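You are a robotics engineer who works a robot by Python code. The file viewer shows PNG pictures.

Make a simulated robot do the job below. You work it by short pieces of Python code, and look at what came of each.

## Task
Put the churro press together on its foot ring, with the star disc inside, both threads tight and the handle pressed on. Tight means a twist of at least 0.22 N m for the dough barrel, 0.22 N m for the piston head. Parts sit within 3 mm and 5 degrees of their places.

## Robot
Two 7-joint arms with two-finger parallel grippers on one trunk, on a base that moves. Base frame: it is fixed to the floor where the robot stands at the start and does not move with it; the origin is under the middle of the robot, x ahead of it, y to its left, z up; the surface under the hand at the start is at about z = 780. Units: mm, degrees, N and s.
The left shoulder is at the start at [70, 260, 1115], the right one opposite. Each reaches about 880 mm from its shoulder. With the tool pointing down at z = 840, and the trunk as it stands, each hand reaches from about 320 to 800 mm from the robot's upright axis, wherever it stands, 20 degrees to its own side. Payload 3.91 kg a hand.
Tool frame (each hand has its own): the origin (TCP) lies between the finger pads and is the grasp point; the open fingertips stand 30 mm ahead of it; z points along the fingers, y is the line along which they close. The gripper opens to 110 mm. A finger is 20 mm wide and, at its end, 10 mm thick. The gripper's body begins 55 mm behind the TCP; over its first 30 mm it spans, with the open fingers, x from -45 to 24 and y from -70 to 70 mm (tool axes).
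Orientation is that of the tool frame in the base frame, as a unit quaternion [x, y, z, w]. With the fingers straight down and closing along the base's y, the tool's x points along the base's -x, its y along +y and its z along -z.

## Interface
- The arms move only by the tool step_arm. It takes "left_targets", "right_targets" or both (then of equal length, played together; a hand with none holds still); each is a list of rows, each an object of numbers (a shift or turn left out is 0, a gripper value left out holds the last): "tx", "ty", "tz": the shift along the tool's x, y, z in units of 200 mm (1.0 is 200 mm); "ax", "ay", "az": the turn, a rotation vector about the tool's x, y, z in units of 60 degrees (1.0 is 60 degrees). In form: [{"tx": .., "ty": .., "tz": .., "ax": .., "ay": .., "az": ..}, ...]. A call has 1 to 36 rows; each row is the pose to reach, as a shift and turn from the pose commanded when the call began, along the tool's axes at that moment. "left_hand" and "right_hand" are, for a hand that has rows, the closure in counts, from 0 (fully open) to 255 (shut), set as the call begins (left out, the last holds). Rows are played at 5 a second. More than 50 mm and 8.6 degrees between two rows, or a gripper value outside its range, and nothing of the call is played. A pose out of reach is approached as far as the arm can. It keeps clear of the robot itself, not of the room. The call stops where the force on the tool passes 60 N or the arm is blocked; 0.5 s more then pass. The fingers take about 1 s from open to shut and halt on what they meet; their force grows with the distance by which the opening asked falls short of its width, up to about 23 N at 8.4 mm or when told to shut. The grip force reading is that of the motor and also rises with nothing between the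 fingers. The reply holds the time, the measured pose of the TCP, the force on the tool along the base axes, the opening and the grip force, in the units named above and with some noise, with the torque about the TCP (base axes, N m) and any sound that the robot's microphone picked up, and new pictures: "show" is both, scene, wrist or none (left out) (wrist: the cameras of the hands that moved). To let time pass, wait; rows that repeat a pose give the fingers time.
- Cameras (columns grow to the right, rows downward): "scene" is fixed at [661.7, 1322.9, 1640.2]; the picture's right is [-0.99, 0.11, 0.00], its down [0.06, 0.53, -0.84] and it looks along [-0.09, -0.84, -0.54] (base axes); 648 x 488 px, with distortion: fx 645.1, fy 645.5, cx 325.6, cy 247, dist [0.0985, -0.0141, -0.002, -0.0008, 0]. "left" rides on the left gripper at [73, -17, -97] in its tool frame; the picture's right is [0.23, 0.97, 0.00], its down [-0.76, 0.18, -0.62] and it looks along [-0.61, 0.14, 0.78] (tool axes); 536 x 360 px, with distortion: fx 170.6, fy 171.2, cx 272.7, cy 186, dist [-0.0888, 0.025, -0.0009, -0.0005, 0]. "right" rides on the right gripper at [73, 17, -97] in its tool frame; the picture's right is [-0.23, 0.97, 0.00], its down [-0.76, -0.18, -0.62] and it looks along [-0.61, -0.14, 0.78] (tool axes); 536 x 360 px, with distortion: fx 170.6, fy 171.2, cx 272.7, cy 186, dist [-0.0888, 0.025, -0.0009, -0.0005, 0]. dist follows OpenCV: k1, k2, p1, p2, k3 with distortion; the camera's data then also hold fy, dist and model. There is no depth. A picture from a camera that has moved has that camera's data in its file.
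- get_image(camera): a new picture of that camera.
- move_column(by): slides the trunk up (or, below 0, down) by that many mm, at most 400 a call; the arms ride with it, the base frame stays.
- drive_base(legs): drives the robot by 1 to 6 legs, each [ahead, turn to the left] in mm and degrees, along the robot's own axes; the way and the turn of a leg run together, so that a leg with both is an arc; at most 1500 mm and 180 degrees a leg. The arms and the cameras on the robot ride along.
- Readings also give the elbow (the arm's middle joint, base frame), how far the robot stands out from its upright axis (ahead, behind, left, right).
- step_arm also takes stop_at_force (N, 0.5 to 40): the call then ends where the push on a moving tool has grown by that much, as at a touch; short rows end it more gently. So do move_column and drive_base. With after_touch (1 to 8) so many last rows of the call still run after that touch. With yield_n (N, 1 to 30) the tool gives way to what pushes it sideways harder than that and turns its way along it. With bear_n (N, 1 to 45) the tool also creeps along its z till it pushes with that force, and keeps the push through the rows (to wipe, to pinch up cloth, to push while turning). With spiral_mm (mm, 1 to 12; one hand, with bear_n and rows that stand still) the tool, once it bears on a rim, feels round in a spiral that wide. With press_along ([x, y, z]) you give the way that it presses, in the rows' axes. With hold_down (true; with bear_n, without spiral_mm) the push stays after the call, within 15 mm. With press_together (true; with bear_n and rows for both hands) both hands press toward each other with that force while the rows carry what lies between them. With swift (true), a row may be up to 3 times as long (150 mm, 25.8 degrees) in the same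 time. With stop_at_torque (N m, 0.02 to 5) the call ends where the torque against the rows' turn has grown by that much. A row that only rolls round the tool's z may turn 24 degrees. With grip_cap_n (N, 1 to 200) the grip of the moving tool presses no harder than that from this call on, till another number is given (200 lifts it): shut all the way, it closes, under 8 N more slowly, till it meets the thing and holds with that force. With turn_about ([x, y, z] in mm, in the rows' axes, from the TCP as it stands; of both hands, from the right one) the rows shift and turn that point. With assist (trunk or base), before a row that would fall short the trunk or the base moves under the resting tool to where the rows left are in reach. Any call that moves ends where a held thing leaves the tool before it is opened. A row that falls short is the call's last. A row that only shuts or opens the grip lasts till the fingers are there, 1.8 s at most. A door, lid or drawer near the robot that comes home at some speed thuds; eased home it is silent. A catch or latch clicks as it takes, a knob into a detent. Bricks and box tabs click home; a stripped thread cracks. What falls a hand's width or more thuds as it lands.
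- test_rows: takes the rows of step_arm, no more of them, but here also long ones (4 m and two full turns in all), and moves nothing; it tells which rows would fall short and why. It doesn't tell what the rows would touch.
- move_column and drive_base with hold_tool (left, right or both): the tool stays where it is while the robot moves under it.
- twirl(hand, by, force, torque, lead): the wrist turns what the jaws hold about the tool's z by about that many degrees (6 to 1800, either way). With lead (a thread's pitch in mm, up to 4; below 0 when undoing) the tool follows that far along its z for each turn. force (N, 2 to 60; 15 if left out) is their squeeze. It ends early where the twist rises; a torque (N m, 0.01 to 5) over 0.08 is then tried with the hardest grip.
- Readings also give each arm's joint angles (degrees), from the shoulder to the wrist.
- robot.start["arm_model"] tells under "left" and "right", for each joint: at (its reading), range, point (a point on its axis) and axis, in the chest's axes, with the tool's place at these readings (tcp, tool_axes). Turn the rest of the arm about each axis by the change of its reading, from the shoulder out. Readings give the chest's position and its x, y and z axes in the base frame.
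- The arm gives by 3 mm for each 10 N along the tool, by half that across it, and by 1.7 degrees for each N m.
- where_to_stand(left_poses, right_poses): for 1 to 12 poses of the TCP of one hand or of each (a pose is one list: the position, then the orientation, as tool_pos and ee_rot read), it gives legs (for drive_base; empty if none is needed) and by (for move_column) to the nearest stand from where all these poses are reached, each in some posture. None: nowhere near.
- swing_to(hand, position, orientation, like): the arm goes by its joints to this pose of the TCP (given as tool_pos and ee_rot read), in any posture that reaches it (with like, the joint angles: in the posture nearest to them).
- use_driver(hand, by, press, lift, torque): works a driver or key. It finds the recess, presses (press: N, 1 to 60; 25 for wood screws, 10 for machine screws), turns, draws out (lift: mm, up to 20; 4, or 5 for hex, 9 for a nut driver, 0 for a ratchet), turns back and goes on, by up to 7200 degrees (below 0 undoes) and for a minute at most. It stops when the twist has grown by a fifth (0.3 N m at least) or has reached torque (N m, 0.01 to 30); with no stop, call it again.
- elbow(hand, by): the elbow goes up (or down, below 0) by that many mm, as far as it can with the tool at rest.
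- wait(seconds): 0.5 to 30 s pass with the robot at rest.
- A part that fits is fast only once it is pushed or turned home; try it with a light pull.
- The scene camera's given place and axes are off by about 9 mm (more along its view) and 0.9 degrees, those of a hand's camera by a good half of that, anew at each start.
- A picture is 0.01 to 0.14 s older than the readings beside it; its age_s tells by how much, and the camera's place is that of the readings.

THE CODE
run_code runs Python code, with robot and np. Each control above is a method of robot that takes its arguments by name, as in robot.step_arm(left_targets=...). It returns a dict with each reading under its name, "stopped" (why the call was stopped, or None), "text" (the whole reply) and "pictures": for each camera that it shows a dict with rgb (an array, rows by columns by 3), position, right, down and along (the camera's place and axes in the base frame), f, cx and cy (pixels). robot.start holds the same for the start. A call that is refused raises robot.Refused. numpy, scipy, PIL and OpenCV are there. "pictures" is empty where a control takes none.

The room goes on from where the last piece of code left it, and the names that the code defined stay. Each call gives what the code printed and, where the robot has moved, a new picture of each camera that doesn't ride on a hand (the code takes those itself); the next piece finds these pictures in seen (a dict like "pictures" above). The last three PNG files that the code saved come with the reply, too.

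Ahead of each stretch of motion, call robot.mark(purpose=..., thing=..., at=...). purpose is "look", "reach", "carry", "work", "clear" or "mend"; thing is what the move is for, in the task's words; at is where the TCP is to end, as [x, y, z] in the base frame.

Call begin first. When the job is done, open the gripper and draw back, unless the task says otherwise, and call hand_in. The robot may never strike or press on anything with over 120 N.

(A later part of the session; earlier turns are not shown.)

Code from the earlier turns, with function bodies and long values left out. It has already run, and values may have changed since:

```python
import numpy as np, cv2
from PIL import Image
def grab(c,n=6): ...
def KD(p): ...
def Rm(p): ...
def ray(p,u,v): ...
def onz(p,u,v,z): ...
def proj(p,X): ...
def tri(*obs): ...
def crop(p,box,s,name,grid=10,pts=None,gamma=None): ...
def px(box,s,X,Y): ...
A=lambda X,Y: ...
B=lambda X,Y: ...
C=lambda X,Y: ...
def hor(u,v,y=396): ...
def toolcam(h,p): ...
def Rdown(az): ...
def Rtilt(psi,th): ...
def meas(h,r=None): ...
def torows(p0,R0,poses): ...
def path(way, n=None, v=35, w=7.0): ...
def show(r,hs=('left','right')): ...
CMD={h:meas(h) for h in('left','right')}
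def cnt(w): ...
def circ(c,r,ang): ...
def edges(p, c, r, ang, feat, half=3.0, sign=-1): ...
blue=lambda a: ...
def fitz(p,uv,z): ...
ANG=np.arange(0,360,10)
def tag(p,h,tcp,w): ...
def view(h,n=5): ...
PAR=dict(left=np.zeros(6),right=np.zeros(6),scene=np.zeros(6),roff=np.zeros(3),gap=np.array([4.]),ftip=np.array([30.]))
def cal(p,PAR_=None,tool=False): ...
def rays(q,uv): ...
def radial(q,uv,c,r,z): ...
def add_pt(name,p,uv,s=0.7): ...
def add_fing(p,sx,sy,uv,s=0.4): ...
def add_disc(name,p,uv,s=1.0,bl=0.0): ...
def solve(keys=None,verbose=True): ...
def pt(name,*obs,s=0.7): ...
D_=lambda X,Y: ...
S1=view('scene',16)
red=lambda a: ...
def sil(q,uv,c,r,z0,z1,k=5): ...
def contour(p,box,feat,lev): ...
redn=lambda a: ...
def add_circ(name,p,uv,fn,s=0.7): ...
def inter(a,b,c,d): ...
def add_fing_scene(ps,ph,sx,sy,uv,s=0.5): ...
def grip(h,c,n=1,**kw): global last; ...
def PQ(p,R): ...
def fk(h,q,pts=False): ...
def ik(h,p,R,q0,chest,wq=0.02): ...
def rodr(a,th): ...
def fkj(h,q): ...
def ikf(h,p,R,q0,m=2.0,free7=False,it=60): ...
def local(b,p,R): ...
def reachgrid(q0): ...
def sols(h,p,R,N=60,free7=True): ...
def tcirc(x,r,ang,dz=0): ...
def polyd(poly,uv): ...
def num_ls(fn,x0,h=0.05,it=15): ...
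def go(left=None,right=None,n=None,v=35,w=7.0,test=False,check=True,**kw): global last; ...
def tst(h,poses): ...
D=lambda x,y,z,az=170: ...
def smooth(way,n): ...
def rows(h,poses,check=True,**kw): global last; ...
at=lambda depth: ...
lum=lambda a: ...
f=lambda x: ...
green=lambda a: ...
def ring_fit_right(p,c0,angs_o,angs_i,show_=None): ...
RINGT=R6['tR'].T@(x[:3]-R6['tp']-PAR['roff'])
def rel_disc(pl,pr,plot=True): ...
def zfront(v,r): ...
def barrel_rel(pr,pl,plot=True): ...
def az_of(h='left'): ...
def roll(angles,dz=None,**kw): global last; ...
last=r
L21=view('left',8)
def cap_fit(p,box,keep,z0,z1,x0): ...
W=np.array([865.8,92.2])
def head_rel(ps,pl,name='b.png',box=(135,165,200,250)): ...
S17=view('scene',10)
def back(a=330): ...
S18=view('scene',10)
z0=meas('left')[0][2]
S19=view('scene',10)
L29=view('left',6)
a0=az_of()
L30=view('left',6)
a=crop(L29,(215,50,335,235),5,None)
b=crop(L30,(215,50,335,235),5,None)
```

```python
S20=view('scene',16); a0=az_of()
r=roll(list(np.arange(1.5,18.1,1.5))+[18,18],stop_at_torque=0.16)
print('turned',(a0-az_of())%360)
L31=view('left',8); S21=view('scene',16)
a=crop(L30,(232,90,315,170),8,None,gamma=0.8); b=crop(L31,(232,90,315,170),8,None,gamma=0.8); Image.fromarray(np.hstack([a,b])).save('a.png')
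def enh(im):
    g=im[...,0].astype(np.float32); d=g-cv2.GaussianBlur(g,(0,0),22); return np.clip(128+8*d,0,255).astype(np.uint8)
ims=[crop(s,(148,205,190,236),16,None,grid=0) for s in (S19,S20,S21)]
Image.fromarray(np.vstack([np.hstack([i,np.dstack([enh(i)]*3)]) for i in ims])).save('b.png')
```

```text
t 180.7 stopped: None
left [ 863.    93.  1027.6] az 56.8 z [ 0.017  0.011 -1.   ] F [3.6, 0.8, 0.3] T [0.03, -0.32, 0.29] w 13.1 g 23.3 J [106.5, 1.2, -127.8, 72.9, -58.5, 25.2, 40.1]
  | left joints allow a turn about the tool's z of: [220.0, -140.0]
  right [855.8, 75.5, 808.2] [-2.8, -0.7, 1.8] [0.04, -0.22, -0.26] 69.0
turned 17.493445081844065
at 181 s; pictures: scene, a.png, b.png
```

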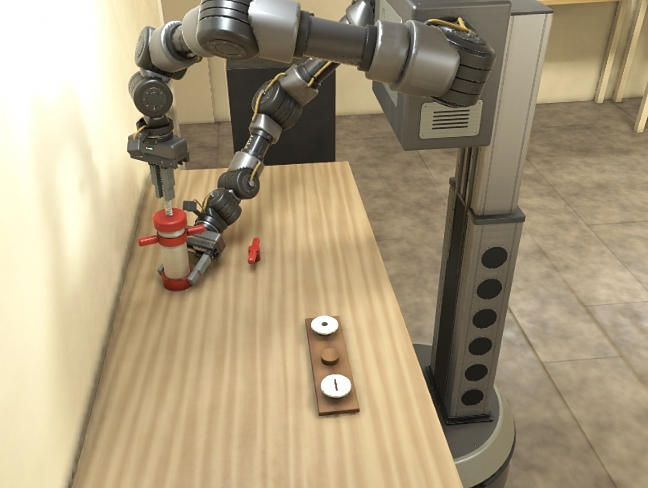

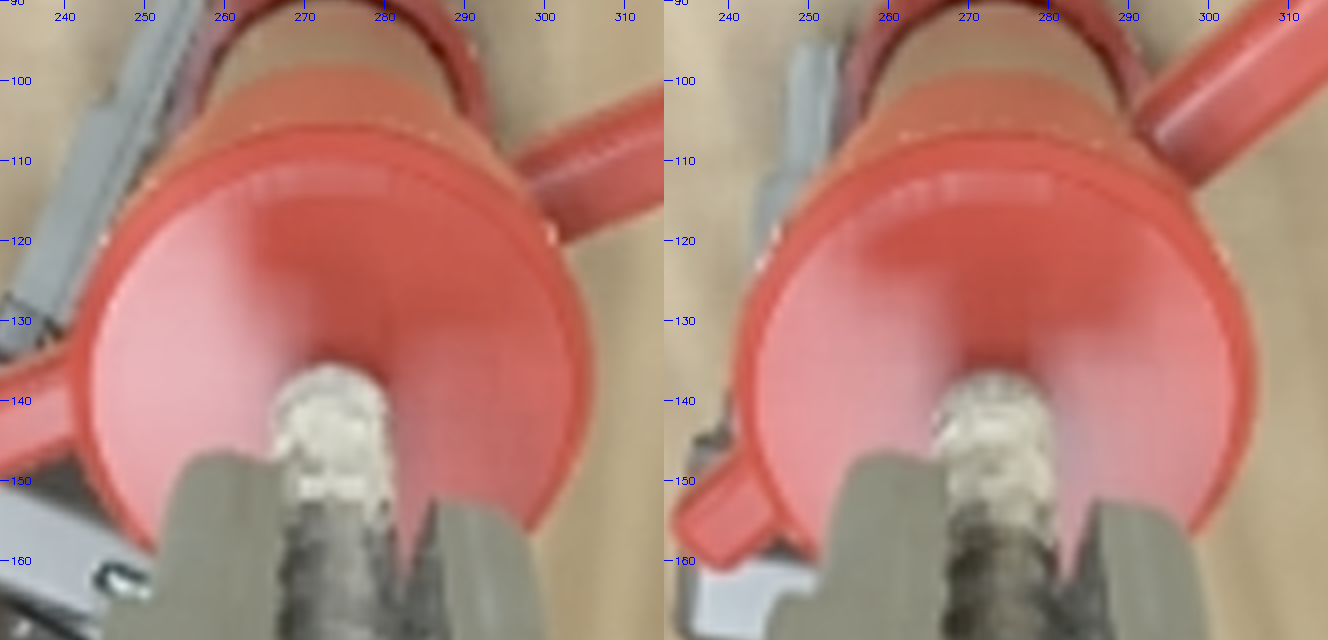

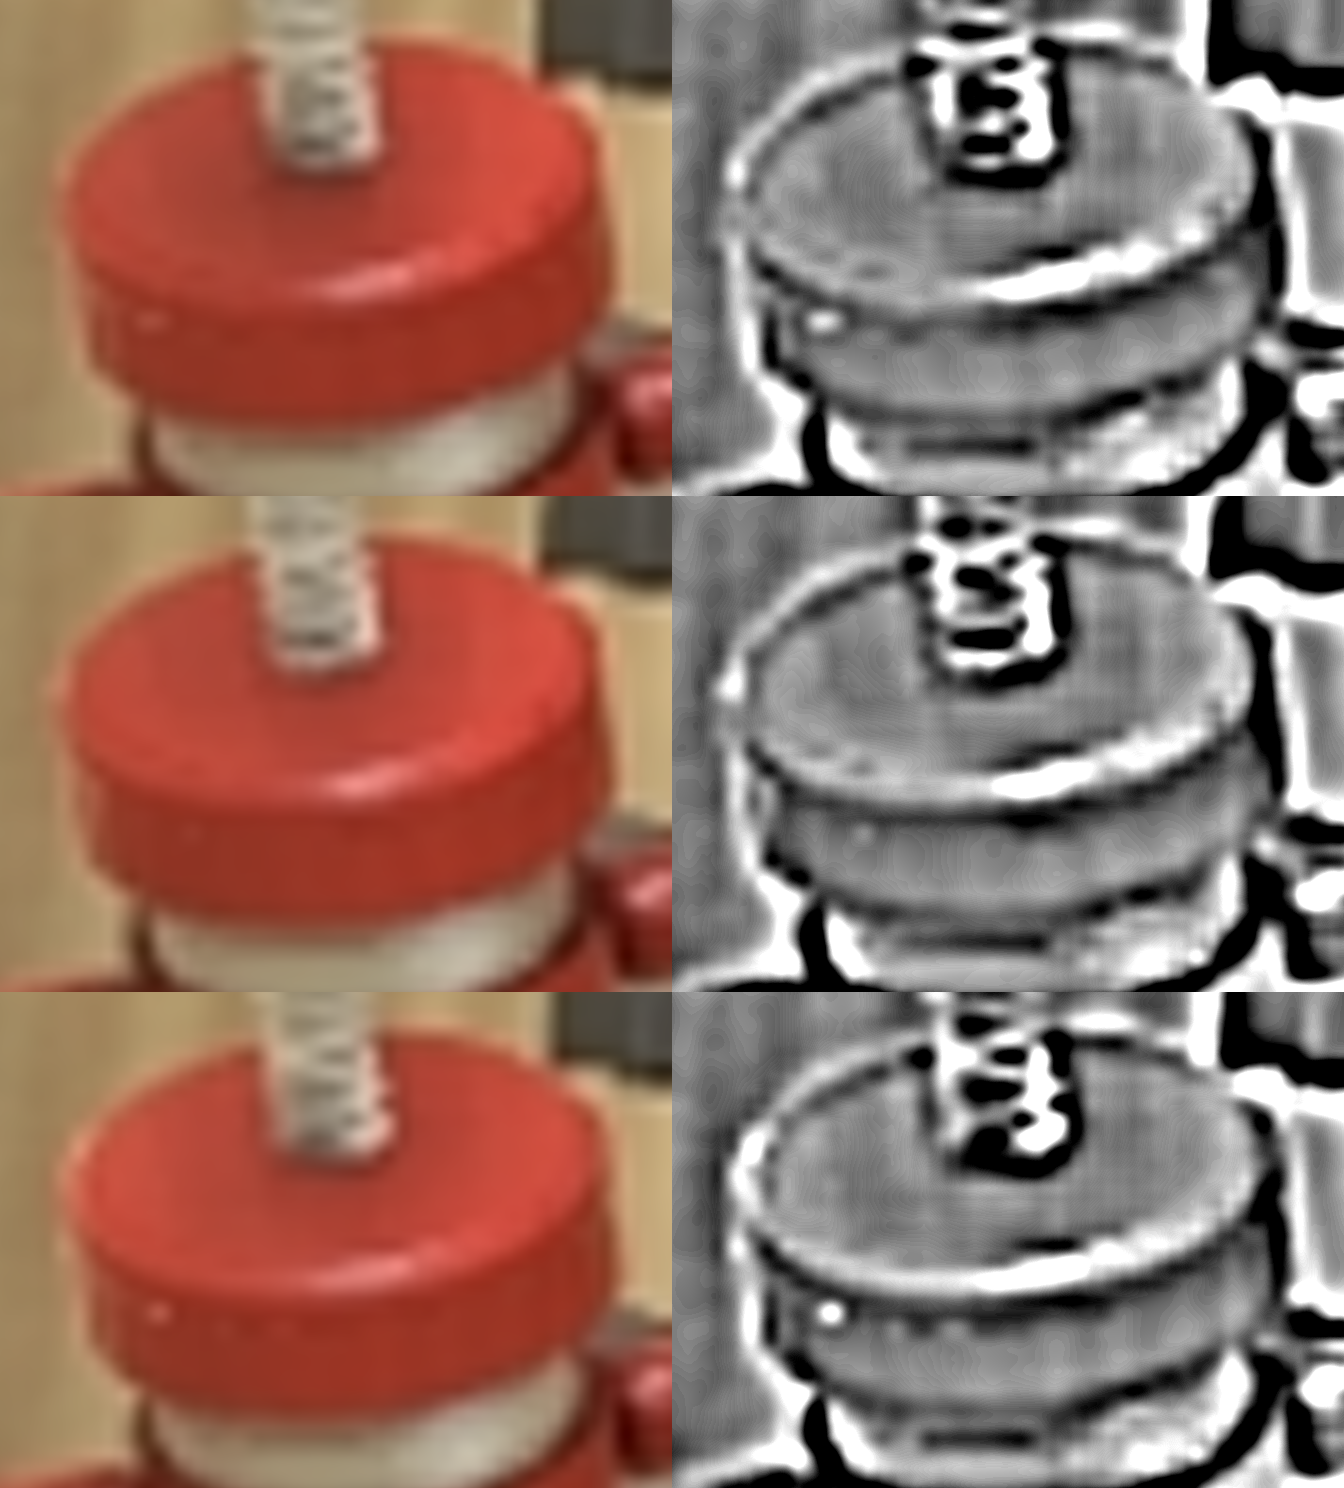

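```python
CMD['left']=meas('left'); a0=az_of(); p=meas('left')[0]
ps=path([CMD['left'],(np.array([864.0,92.6,p[2]]),Rdown(a0-12))],n=9); ps=ps+[ps[-1]]*2
r=rows('left',ps,stop_at_torque=0.12)
print(r['right_ft_force'],r['right_wrist_torque'],r['right_tool_pos'])
S22=view('scene',12); L32=view('left',6)
a=crop(S21,(130,165,215,300),7,None); b=crop(S22,(130,165,215,300),7,None); Image.fromarray(np.hstack([a,b])).save('b.png')
```

```text
t 183.0 stopped: None
left [ 864.9   91.5 1027.4] az 44.3 z [-0.002 -0.005 -1.   ] F [2.0, -0.6, 0.0] T [-0.05, -0.26, 0.2] w 13.6 g 23.5 J [106.8, 1.3, -128.2, 72.1, -57.9, 27.3, 27.0]
  | left joints allow a turn about the tool's z of: [210.0, -160.0]
[-1.7, 0.3, 0.6] [-0.08, -0.06, -0.15] [855.8, 75.6, 808.1]
at 183 s; pictures: scene, b.png
```

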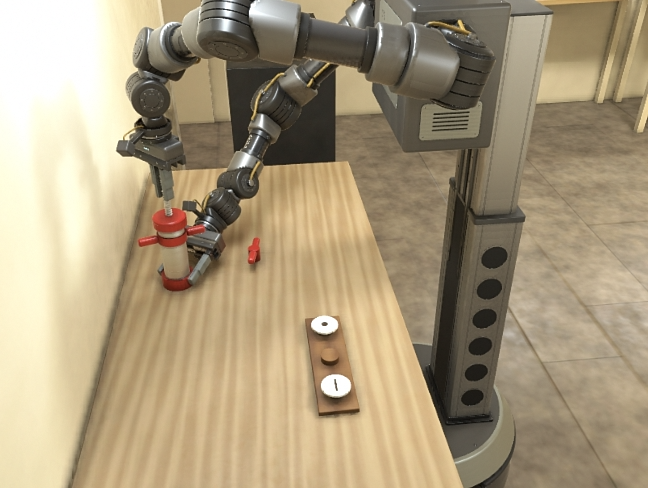

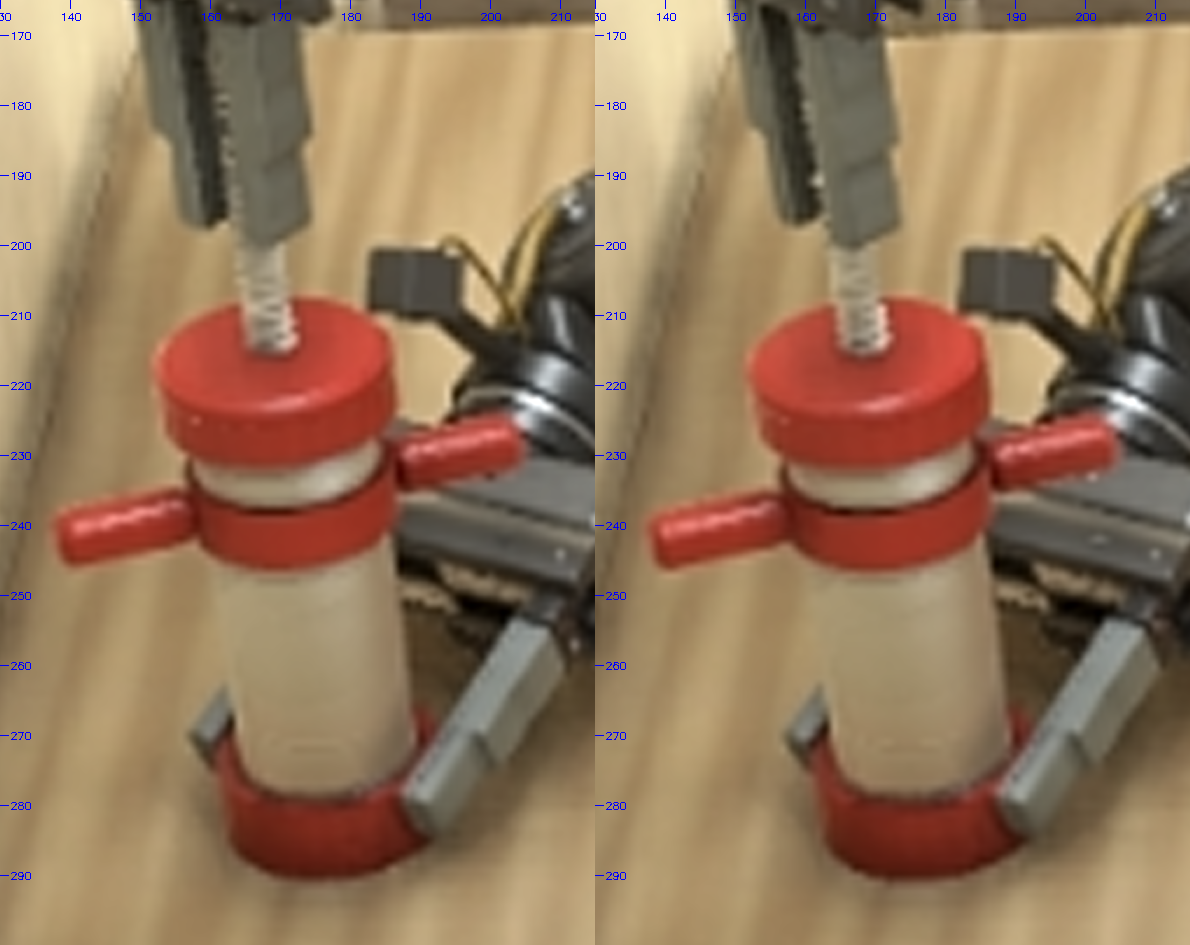

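```python
robot.mark(purpose='clear',thing='piston head',at=[862,90,1112])
r=grip('left',cnt(46))
CMD['left']=meas('left')
r=go(left=[D(864.5,92,1085,60),D(864.5,92,1112,80)],v=30)
L33=view('left',10); S23=view('scene',12); R17=view('right',6)
crop(L33,(225,50,325,190),8,'a.png')
crop(S23,(125,135,215,300),7,'b.png')
HP=np.array([691.7,17.9])
for az in (80.4,170.4):
    for z in (900,860,835,814):
        print(az,z,end=' '); tst('left',[D(780,70,1090,az),D(*HP,960,az),D(*HP,z,az)])
print(last['right_joint angles'],last['right_elbow'])
ch=np.array(last['chest position']); print((fkj('right',np.array(last['right_joint angles']))[3]+ch).round())
```

```text
t 183.8 stopped: None
left [ 862.9   92.9 1026.3] az 43.8 z [-0.012 -0.003 -1.   ] F [1.3, 0.3, -0.2] T [0.0, -0.02, -0.01] w 46.6 g 0.0 J [106.8, 1.1, -128.4, 71.7, -58.0, 28.0, 26.4]
  | left joints allow a turn about the tool's z of: [210.0, -160.0]
t 186.1 stopped: None
left [ 867.2   90.4 1114.3] az 80.3 z [ 0.004 -0.002 -1.   ] F [-0.4, -1.4, 0.3] T [-0.02, 0.01, 0.01] w 46.6 g 0.1 J [111.9, 2.3, -118.7, 69.1, -71.6, 29.9, 56.3]
  | left joints allow a turn about the tool's z of: [250.0, -120.0]
80.4 900 every row is in reach
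80.4 860 every row is in reach
80.4 835 every row is in reach
80.4 814 every row is in reach
170.4 900 left hand would fall short: row 2, 3 (row 2: joint 5, 7 at its end (1 is at the shoulder); short by 61.0 mm and 0.0 degrees; another posture of the arm reaches the last pose; with assist the robot looks for a place from which the rows are in reach)
170.4 860 left hand would fall short: row 2, 3 (row 2: joint 5, 7 at its end (1 is at the shoulder); short by 61.0 mm and 0.0 degrees; another posture of the arm reaches the last pose; with assist the robot looks for a place from which the rows are in reach)
170.4 835 left hand would fall short: row 2, 3 (row 2: joint 5, 7 at its end (1 is at the shoulder); short by 61.0 mm and 0.0 degrees; another posture of the arm reaches the last pose; with assist the robot looks for a place from which the rows are in reach)
170.4 814 left hand would fall short: row 2, 3 (row 2: joint 5, 7 at its end (1 is at the shoulder); short by 61.0 mm and 0.0 degrees; another posture of the arm reaches the last pose; with assist the robot looks for a place from which the rows are in reach)
[50.7, 8.8, -103.0, 57.2, 13.7, 4.7, -116.1] [616.0, -285.7, 1044.2]
[[ 326. -188. 1291.]
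 [ 326. -260. 1291.]
 [ 413. -278. 1220.]
 [ 614. -288. 1046.]
 [ 726. -140.  903.]
 [ 767.  -81.  874.]
 [ 793.  -37.  855.]]
at 186 s; pictures: scene, a.png, b.png
```

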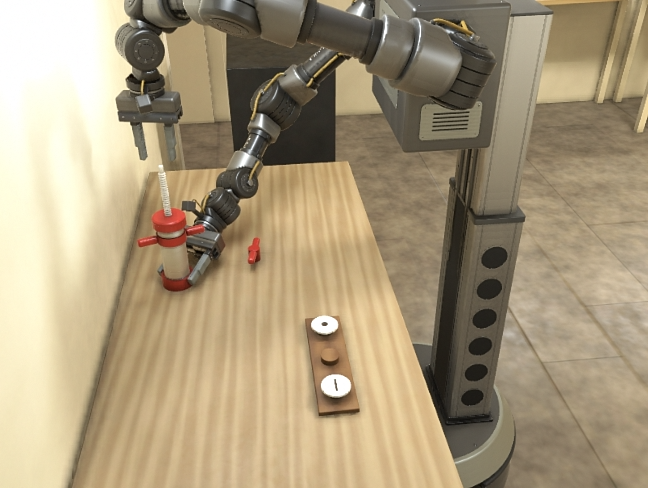

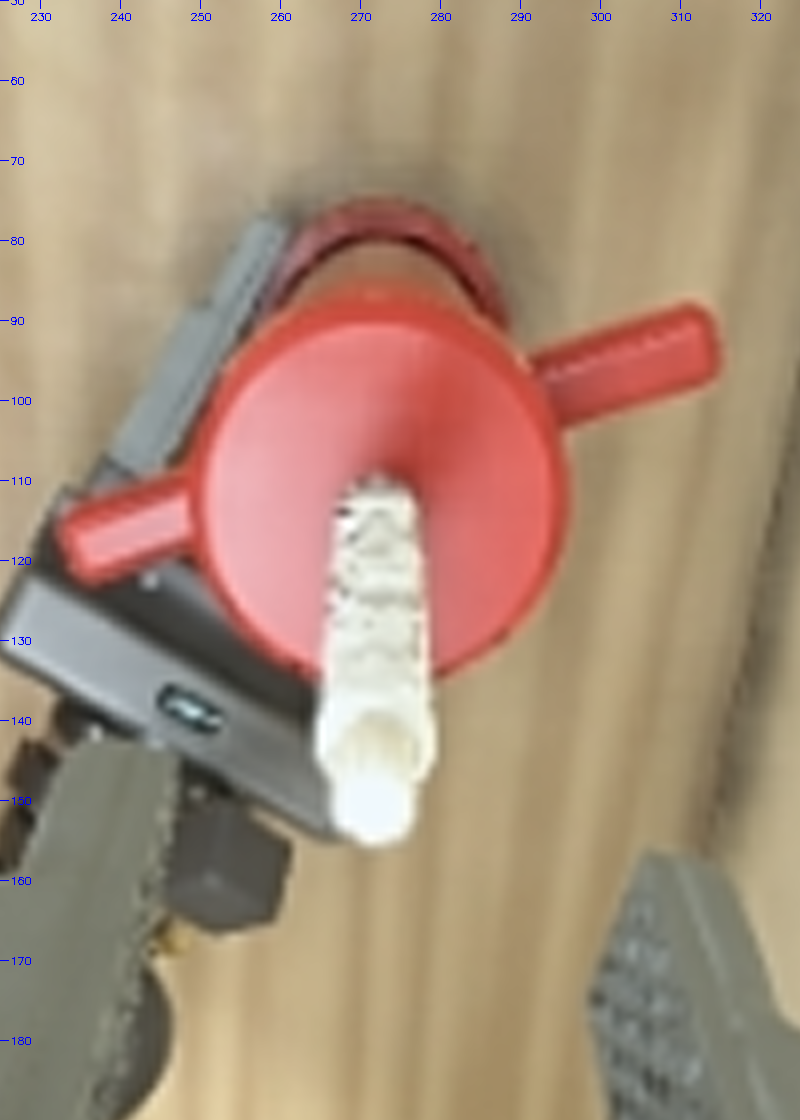

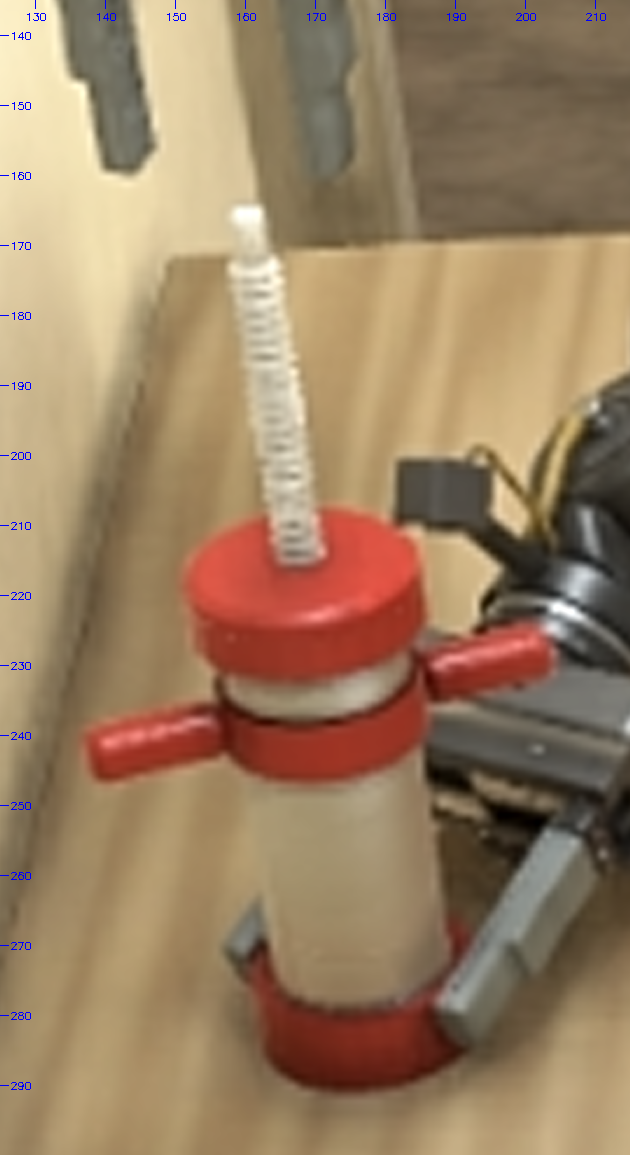

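```python
q=cal(L33)
for z in (1064,1067,1070): print('peg',onz(q,271.6,150.9,z).round(1))
ut=edges(q,np.array([864,90,951.5]),32,np.r_[np.arange(-60,221,8)],lambda a:a[...,2],half=3,sign=-1)
for z in (949,951.5,954): print('cap',z,fitz(q,ut,z))
uo=edges(q,np.r_[W,805.8],35.2,np.arange(45,116,5),lambda a:-redn(a)*255,half=3,sign=1); print('ring',num_ls(lambda x:sil(q,uo,x,35.2,780.6,805.8),W))
qs=cal(S23); print('scene peg',[ (lambda o,d:(o+d*(y-o[1])/d[1]).round(1))(*ray(qs,160.2,165.3)) for y in (88,91)])
print('scene fingers pred',proj(qs,[L33['tp']+L33['tR']@[x_,y*25.3,30] for x_ in(-10,10) for y in(-1,1)]).round(1))
print('right in tool',num_ls(lambda x:radial(cal(R17),edges(cal(R17),R17['tp']+PAR['roff']+R17['tR']@RINGT-[0,0,25],35,np.arange(215,290,5),lambda a:-redn(a)*255,half=3,sign=1),x[:2],35,783.3),[865,89]),R17['tp']+PAR['roff']+R17['tR']@RINGT)
robot.mark(purpose='reach',thing='handle',at=[691.7,17.9,814])
r=go(left=[D(800,72,1105,80.4),D(700,24,980,80.4),D(691.7,17.9,900,80.4)],v=35)
L34=view('left',8); q=cal(L34)
crop(L34,(130,40,420,260),4.5,'a.png',pts=proj(q,circ([691.7,17.9,813.6],13,ANG)))
S24=view('scene',8); crop(S24,(180,130,310,290),7,'b.png')
```

```text
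peg [ 865.2   88.5 1064. ]
peg [ 865.1   90.1 1067. ]
peg [ 865.    91.6 1070. ]
cap 949 (array([865.93280181,  89.765077  ,  32.30023463]), np.float64(0.1752260871649825))
cap 951.5 (array([865.88812056,  90.48445915,  31.9924488 ]), np.float64(0.17355213128868868))
cap 954 (array([865.84343865,  91.20383758,  31.68466359]), np.float64(0.1718783338054293))
ring (array([866.9426782 ,  90.55114187]), np.float64(0.15682430967999572))
scene peg [array([ 866.5,   88. , 1069.7]), array([ 866. ,   91. , 1071.1])]
scene fingers pred [[172.4 157.5]
 [147.5 156.7]
 [169.8 161.7]
 [144.6 160.9]]
right in tool (array([865.34199718,  90.03209597]), np.float64(0.1412150626926699)) [865.2733384   89.45788498 807.95807601]
t 188.8 stopped: None
left [693.8  15.6 899.7] az 80.7 z [-0.004  0.002 -1.   ] F [-0.4, -0.2, 0.1] T [0.02, 0.01, -0.02] w 46.6 g 0.0 J [90.6, -2.3, -118.6, 96.9, -61.5, -2.6, 88.9]
  | left joints allow a turn about the tool's z of: [270.0, -90.0]
at 189 s; pictures: scene, a.png, b.png
```

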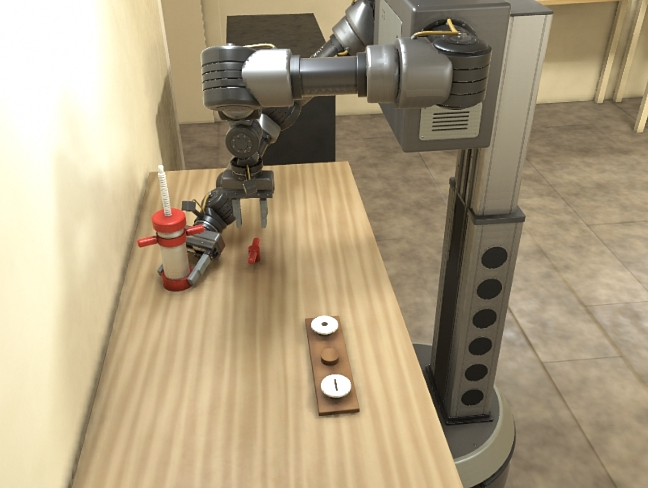

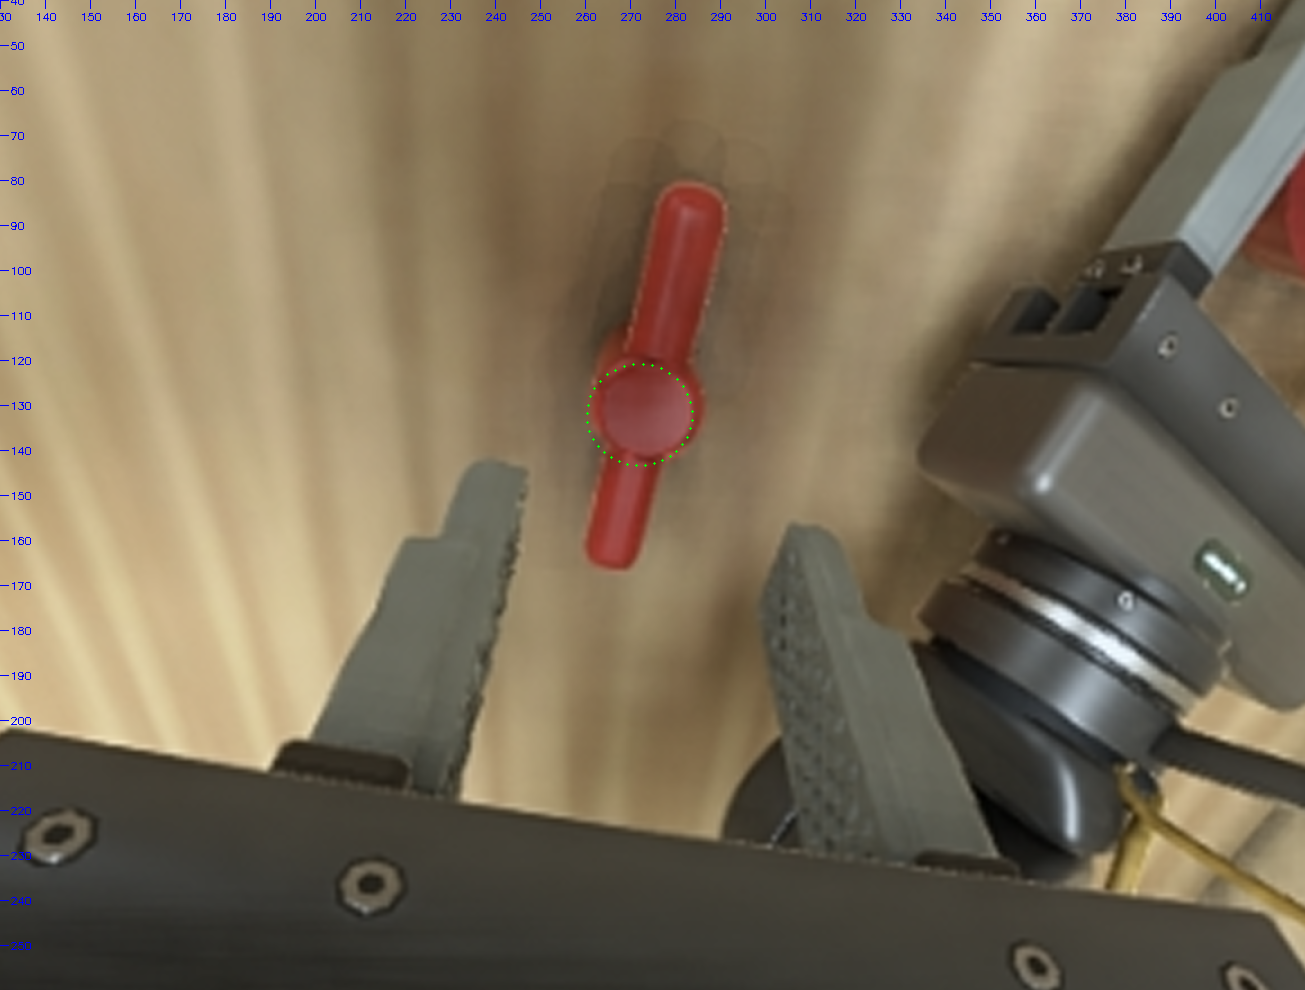

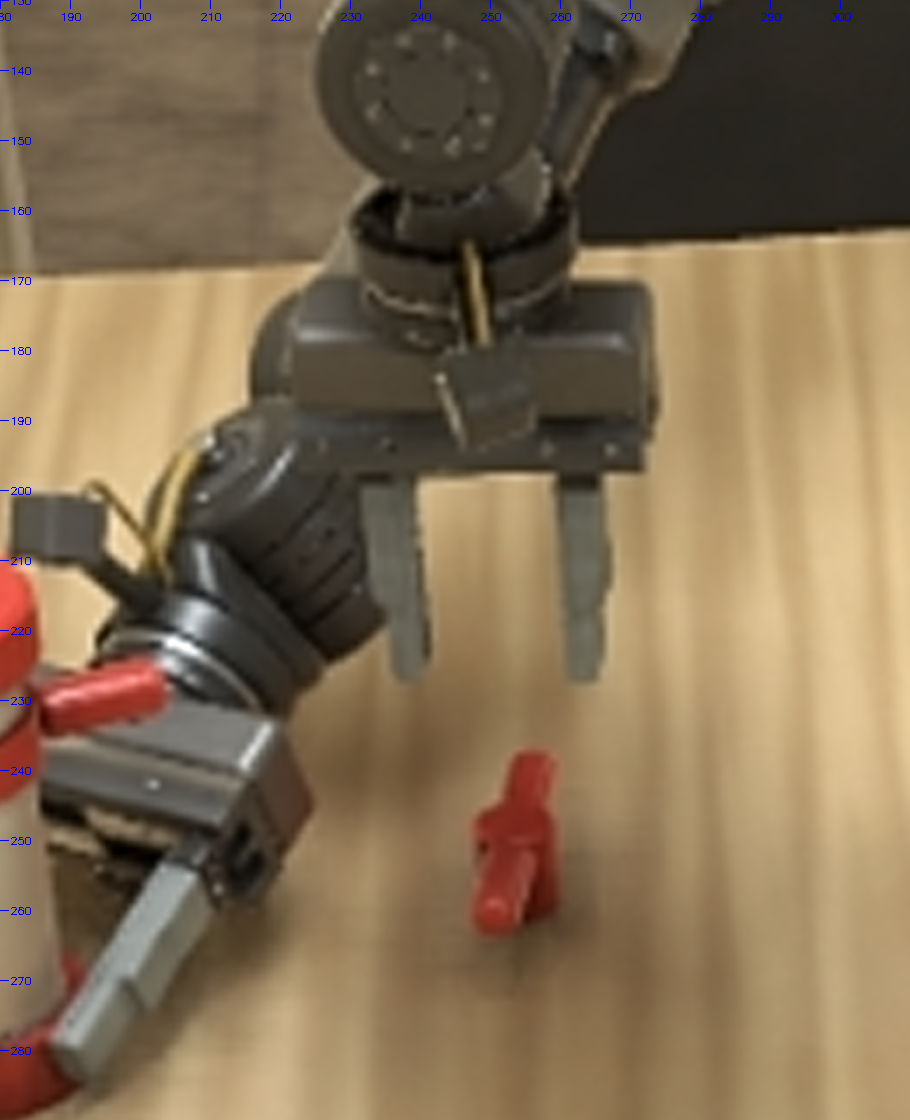

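```python
q=cal(L34)
crop(L34,(250,72,300,172),12,'a.png',grid=5)
hp=np.array([[261.7,133],[263.5,139],[278,141.5],[283,138],[286.2,131],[285.5,124]])
for z in (810,813,816): print(z,onz(q,273.7,131.2,z).round(1),fitz(q,hp,z)[0].round(1))
print(tri((q,273.7,131.2),(cal(L21),246.8,185.0)),tri((q,273.7,131.2),(cal(S1),253.5,247.3)))
a,b=onz(q,283.6,84,807),onz(q,265.5,163,807); print(a,b,np.degrees(np.arctan2(*(a-b)[1::-1])))
```

```text
810 [693.5  18.2 810. ] [693.2  19.4  14.6]
813 [693.4  19.3 813. ] [693.1  20.5  14.3]
816 [693.3  20.5 816. ] [693.1  21.6  14.1]
(array([692.9,  17.4, 810.2]), [1.0, 1.0]) (array([693.6,  20.8, 816.7]), [0.3, 0.3])
[700.15140987  65.98336858 807.        ] [685.83745566 -25.85110255 807.        ] 81.1407690679659
at 189 s; pictures: a.png
```

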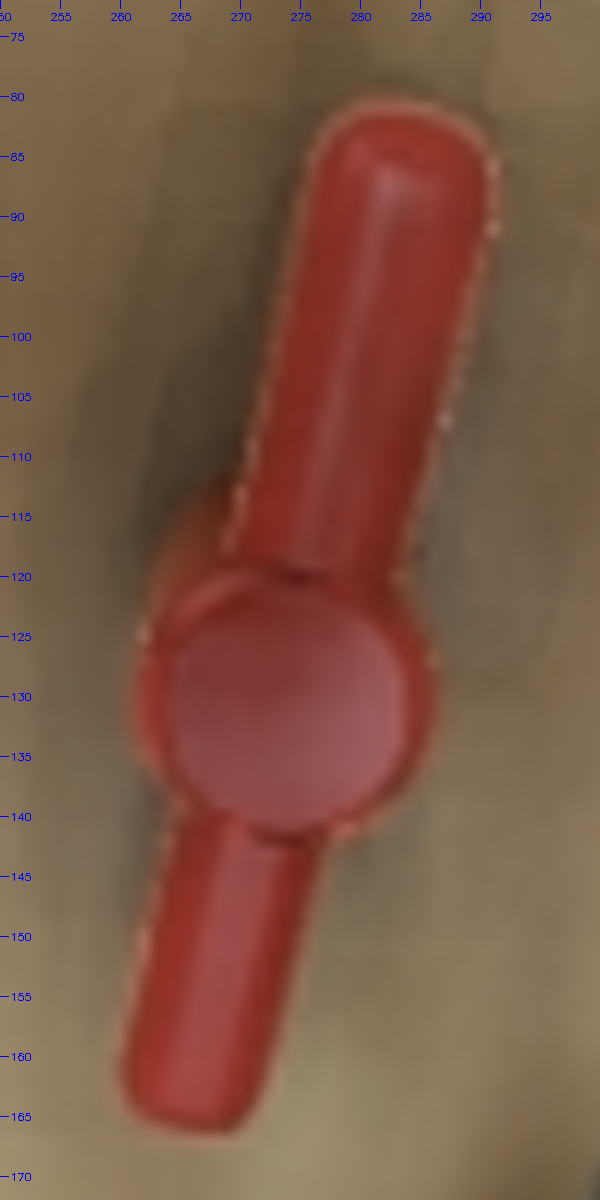

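```python
r=go(left=[D(692.4,20.4,814.5,81)],n=7,v=25)
L35=view('left',8); q=cal(L35); print(r['right_ft_force'])
crop(L35,(215,70,335,235),7,'a.png',pts=np.r_[proj(q,circ([693.4,19.3,813],11.5,ANG)),proj(q,circ([693.4,19.3,780.6],14,ANG))])
```

```text
t 190.5 stopped: None
left [693.9  18.  813.3] az 81.1 z [ 0.003 -0.    -1.   ] F [0.2, 0.9, -0.2] T [0.0, -0.01, 0.0] w 46.6 g 0.1 J [80.7, -4.2, -124.6, 86.6, -55.8, -7.6, 82.4]
  | left joints allow a turn about the tool's z of: [260.0, -100.0]
[-0.9, 0.5, 0.8]
at 191 s; pictures: scene, a.png
```

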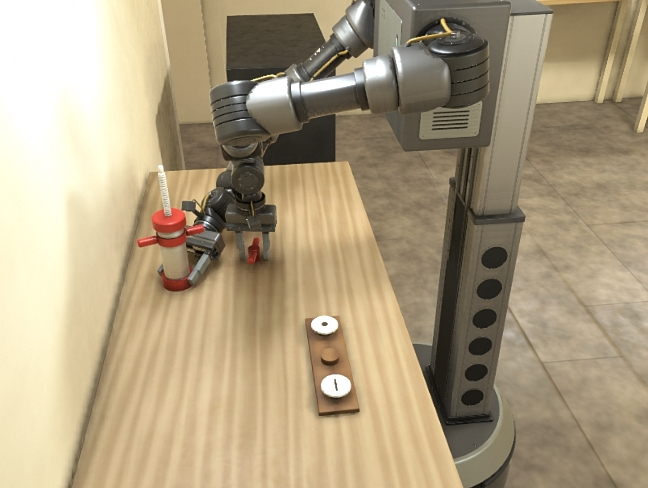

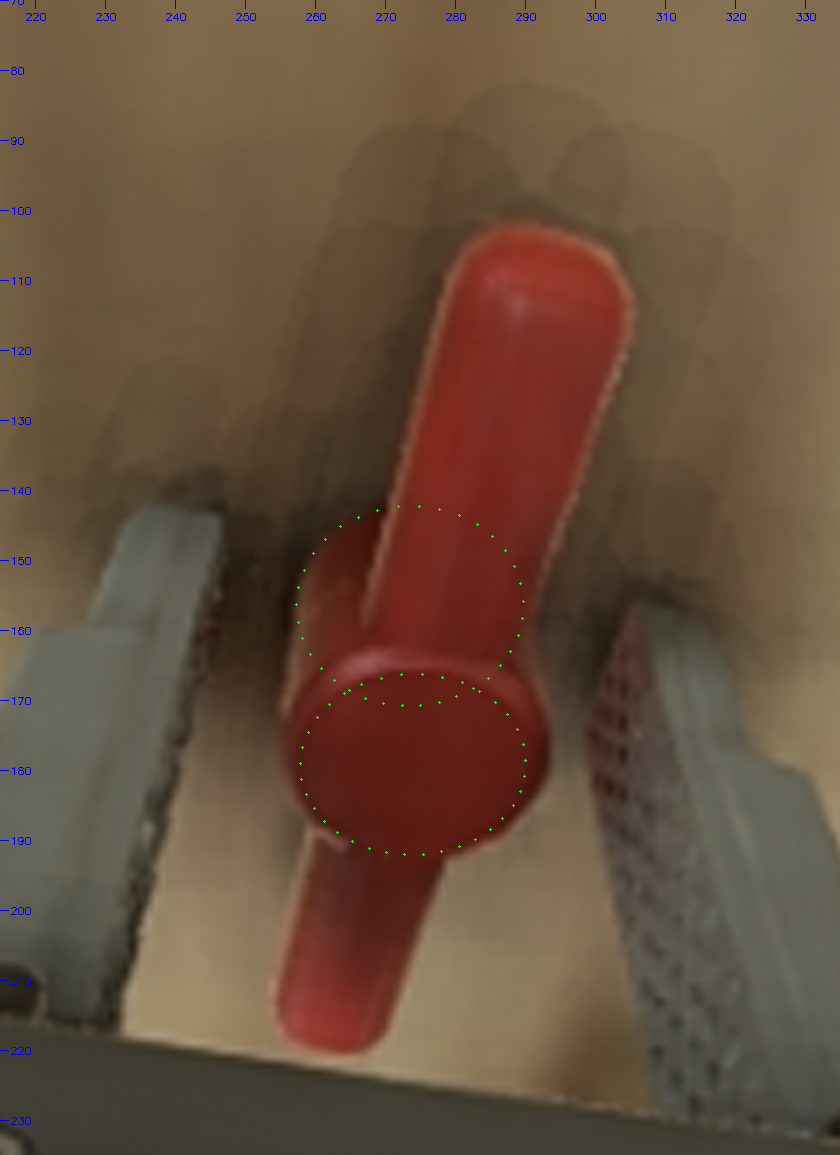

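```python
p,R=CMD['left']
r=rows('left',[(p+[-0.3,1.0,0],R)],left_hand=255)
if r['left_grasp_force']<18: r=grip('left',255)
L36=view('left',6); KG=meas('left')
assert 24<r['left_grip_width']<31
PEG=np.array([865.1,90.3,1067.5]); hoff=KG[0][2]-780.6; print('hub bottom at tool z',hoff)
robot.mark(purpose='carry',thing='handle',at=[865.1,90.3,PEG[2]+hoff+8])
kw_=[D(692,23,890,81),D(715,35,1040,81),D(800,68,1122,81),D(864.2,91.0,PEG[2]+hoff+9,81)]
r=go(left=kw_,v=30)
L37=view('left',8); S25=view('scene',12); q=cal(L37); qs=cal(S25)
a=crop(L36,(225,70,325,230),6,None); b=crop(L37,(225,70,325,230),6,None,pts=np.r_[proj(q,circ(PEG,5,ANG[::2])),proj(q,circ([865.9,90.5,951.5],32,ANG))]); Image.fromarray(np.hstack([a,b])).save('a.png')
crop(S25,(130,125,190,200),16,'b.png',grid=5)
```

```text
t 191.4 stopped: None
left [692.6  18.5 814.4] az 81.1 z [ 0.003 -0.    -1.   ] F [-0.4, 0.3, 0.4] T [-0.01, 0.0, -0.03] w 27.6 g 22.9 J [80.8, -4.1, -124.6, 86.6, -55.8, -7.6, 82.3]
  | left joints allow a turn about the tool's z of: [260.0, -100.0]
hub bottom at tool z 33.799999999999955
t 195.1 stopped: None
left [ 865.2   90.9 1109.7] az 81.1 z [ 0.003 -0.    -1.   ] F [-1.3, -0.2, -0.5] T [0.0, -0.01, -0.01] w 27.5 g 23.0 J [112.1, 2.3, -119.7, 69.8, -70.4, 30.2, 58.0]
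  | left joints allow a turn about the tool's z of: [250.0, -120.0]
at 195 s; pictures: scene, a.png, b.png
```

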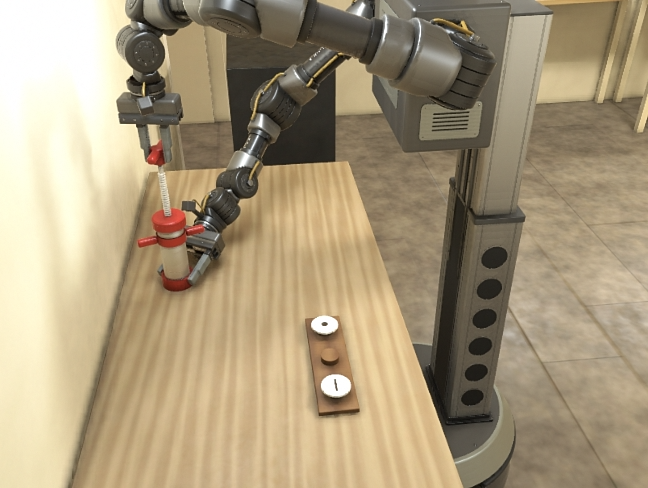

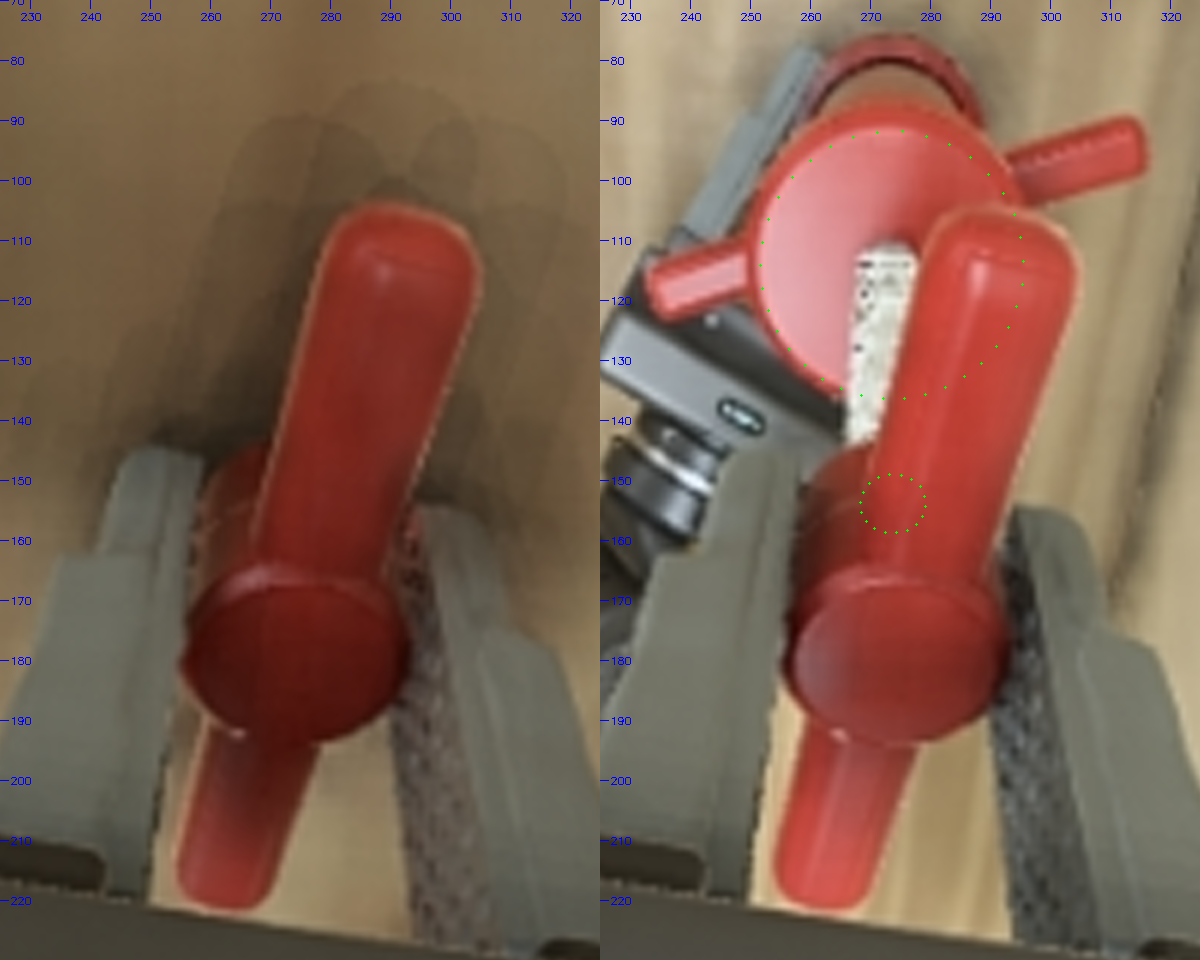

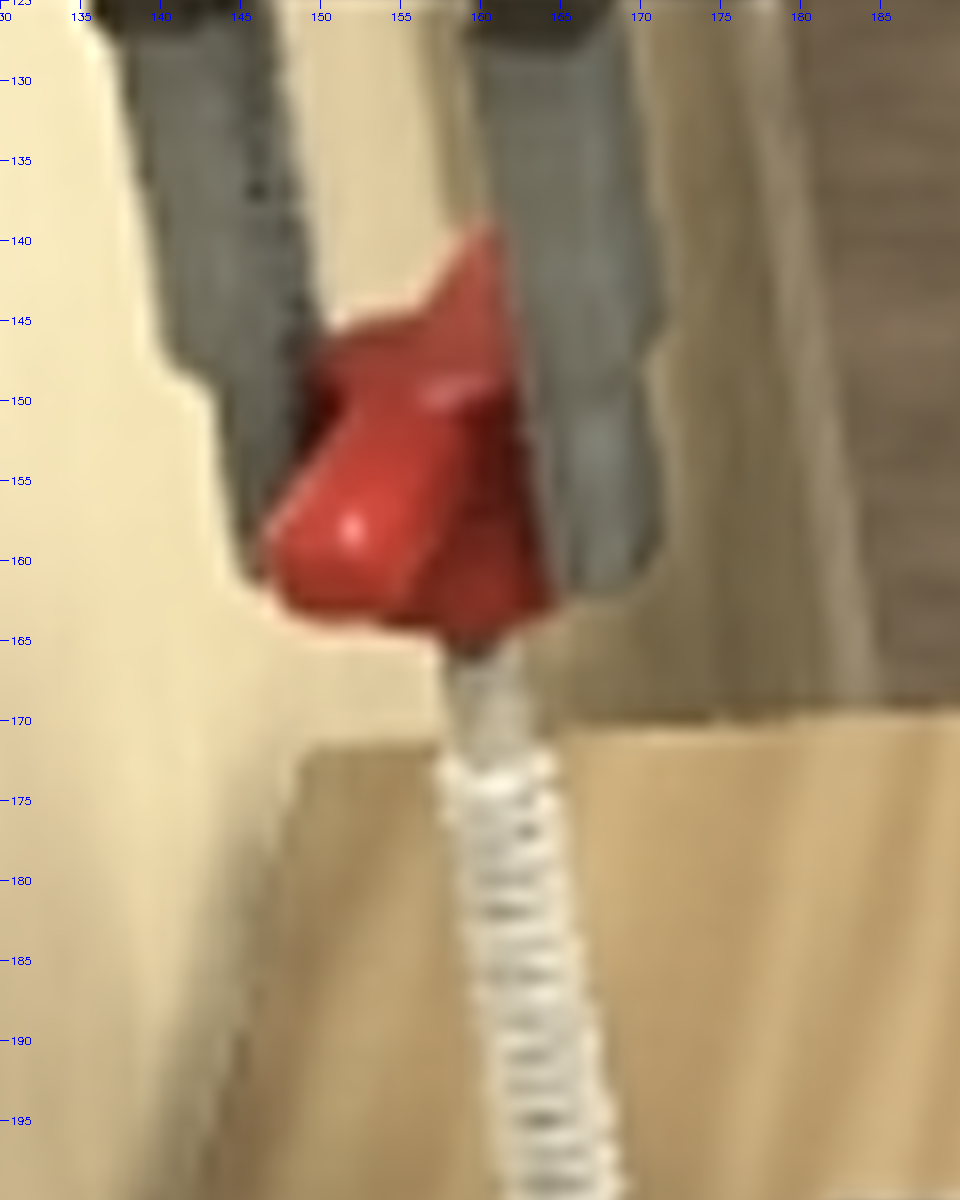

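```python
p,R=meas('left'); CMD['left']=(p,R)
robot.mark(purpose='work',thing='handle',at=[864,90.2,1084])
zs_=[1107,1104.5,1102.5,1101,1099.5,1098,1096,1094,1092,1090,1088.5,1087,1085.5,1084,1082.5,1081,1079.5]
r=rows('left',[(np.array([864.2,90.2,z]),R) for z in zs_],stop_at_force=5)
S26=view('scene',10); L38=view('left',6)
crop(S26,(130,125,190,200),14,'b.png',grid=5); crop(L38,(225,70,325,230),6,'a.png')
```

```text
t 198.6 stopped: stopped in row 15 (left hand): the force on the tool changed by as much as was asked; the commanded pose now lies on the row's line, as far along as the tool got
left [ 863.9   89.2 1086.8] az 81.1 z [ 0.006  0.005 -1.   ] F [0.9, -0.4, 1.0] T [0.0, 0.01, -0.01] w 27.5 g 23.0 J [109.8, 2.2, -119.7, 70.1, -69.4, 27.8, 58.8]
  | left joints allow a turn about the tool's z of: [250.0, -120.0]
  | heard: snap
  | stopped in row 15 (left hand): the force on the tool changed by as much as was asked; the commanded pose now lies on the row's line, as far along as the tool got
at 199 s; pictures: scene, b.png, a.png
```

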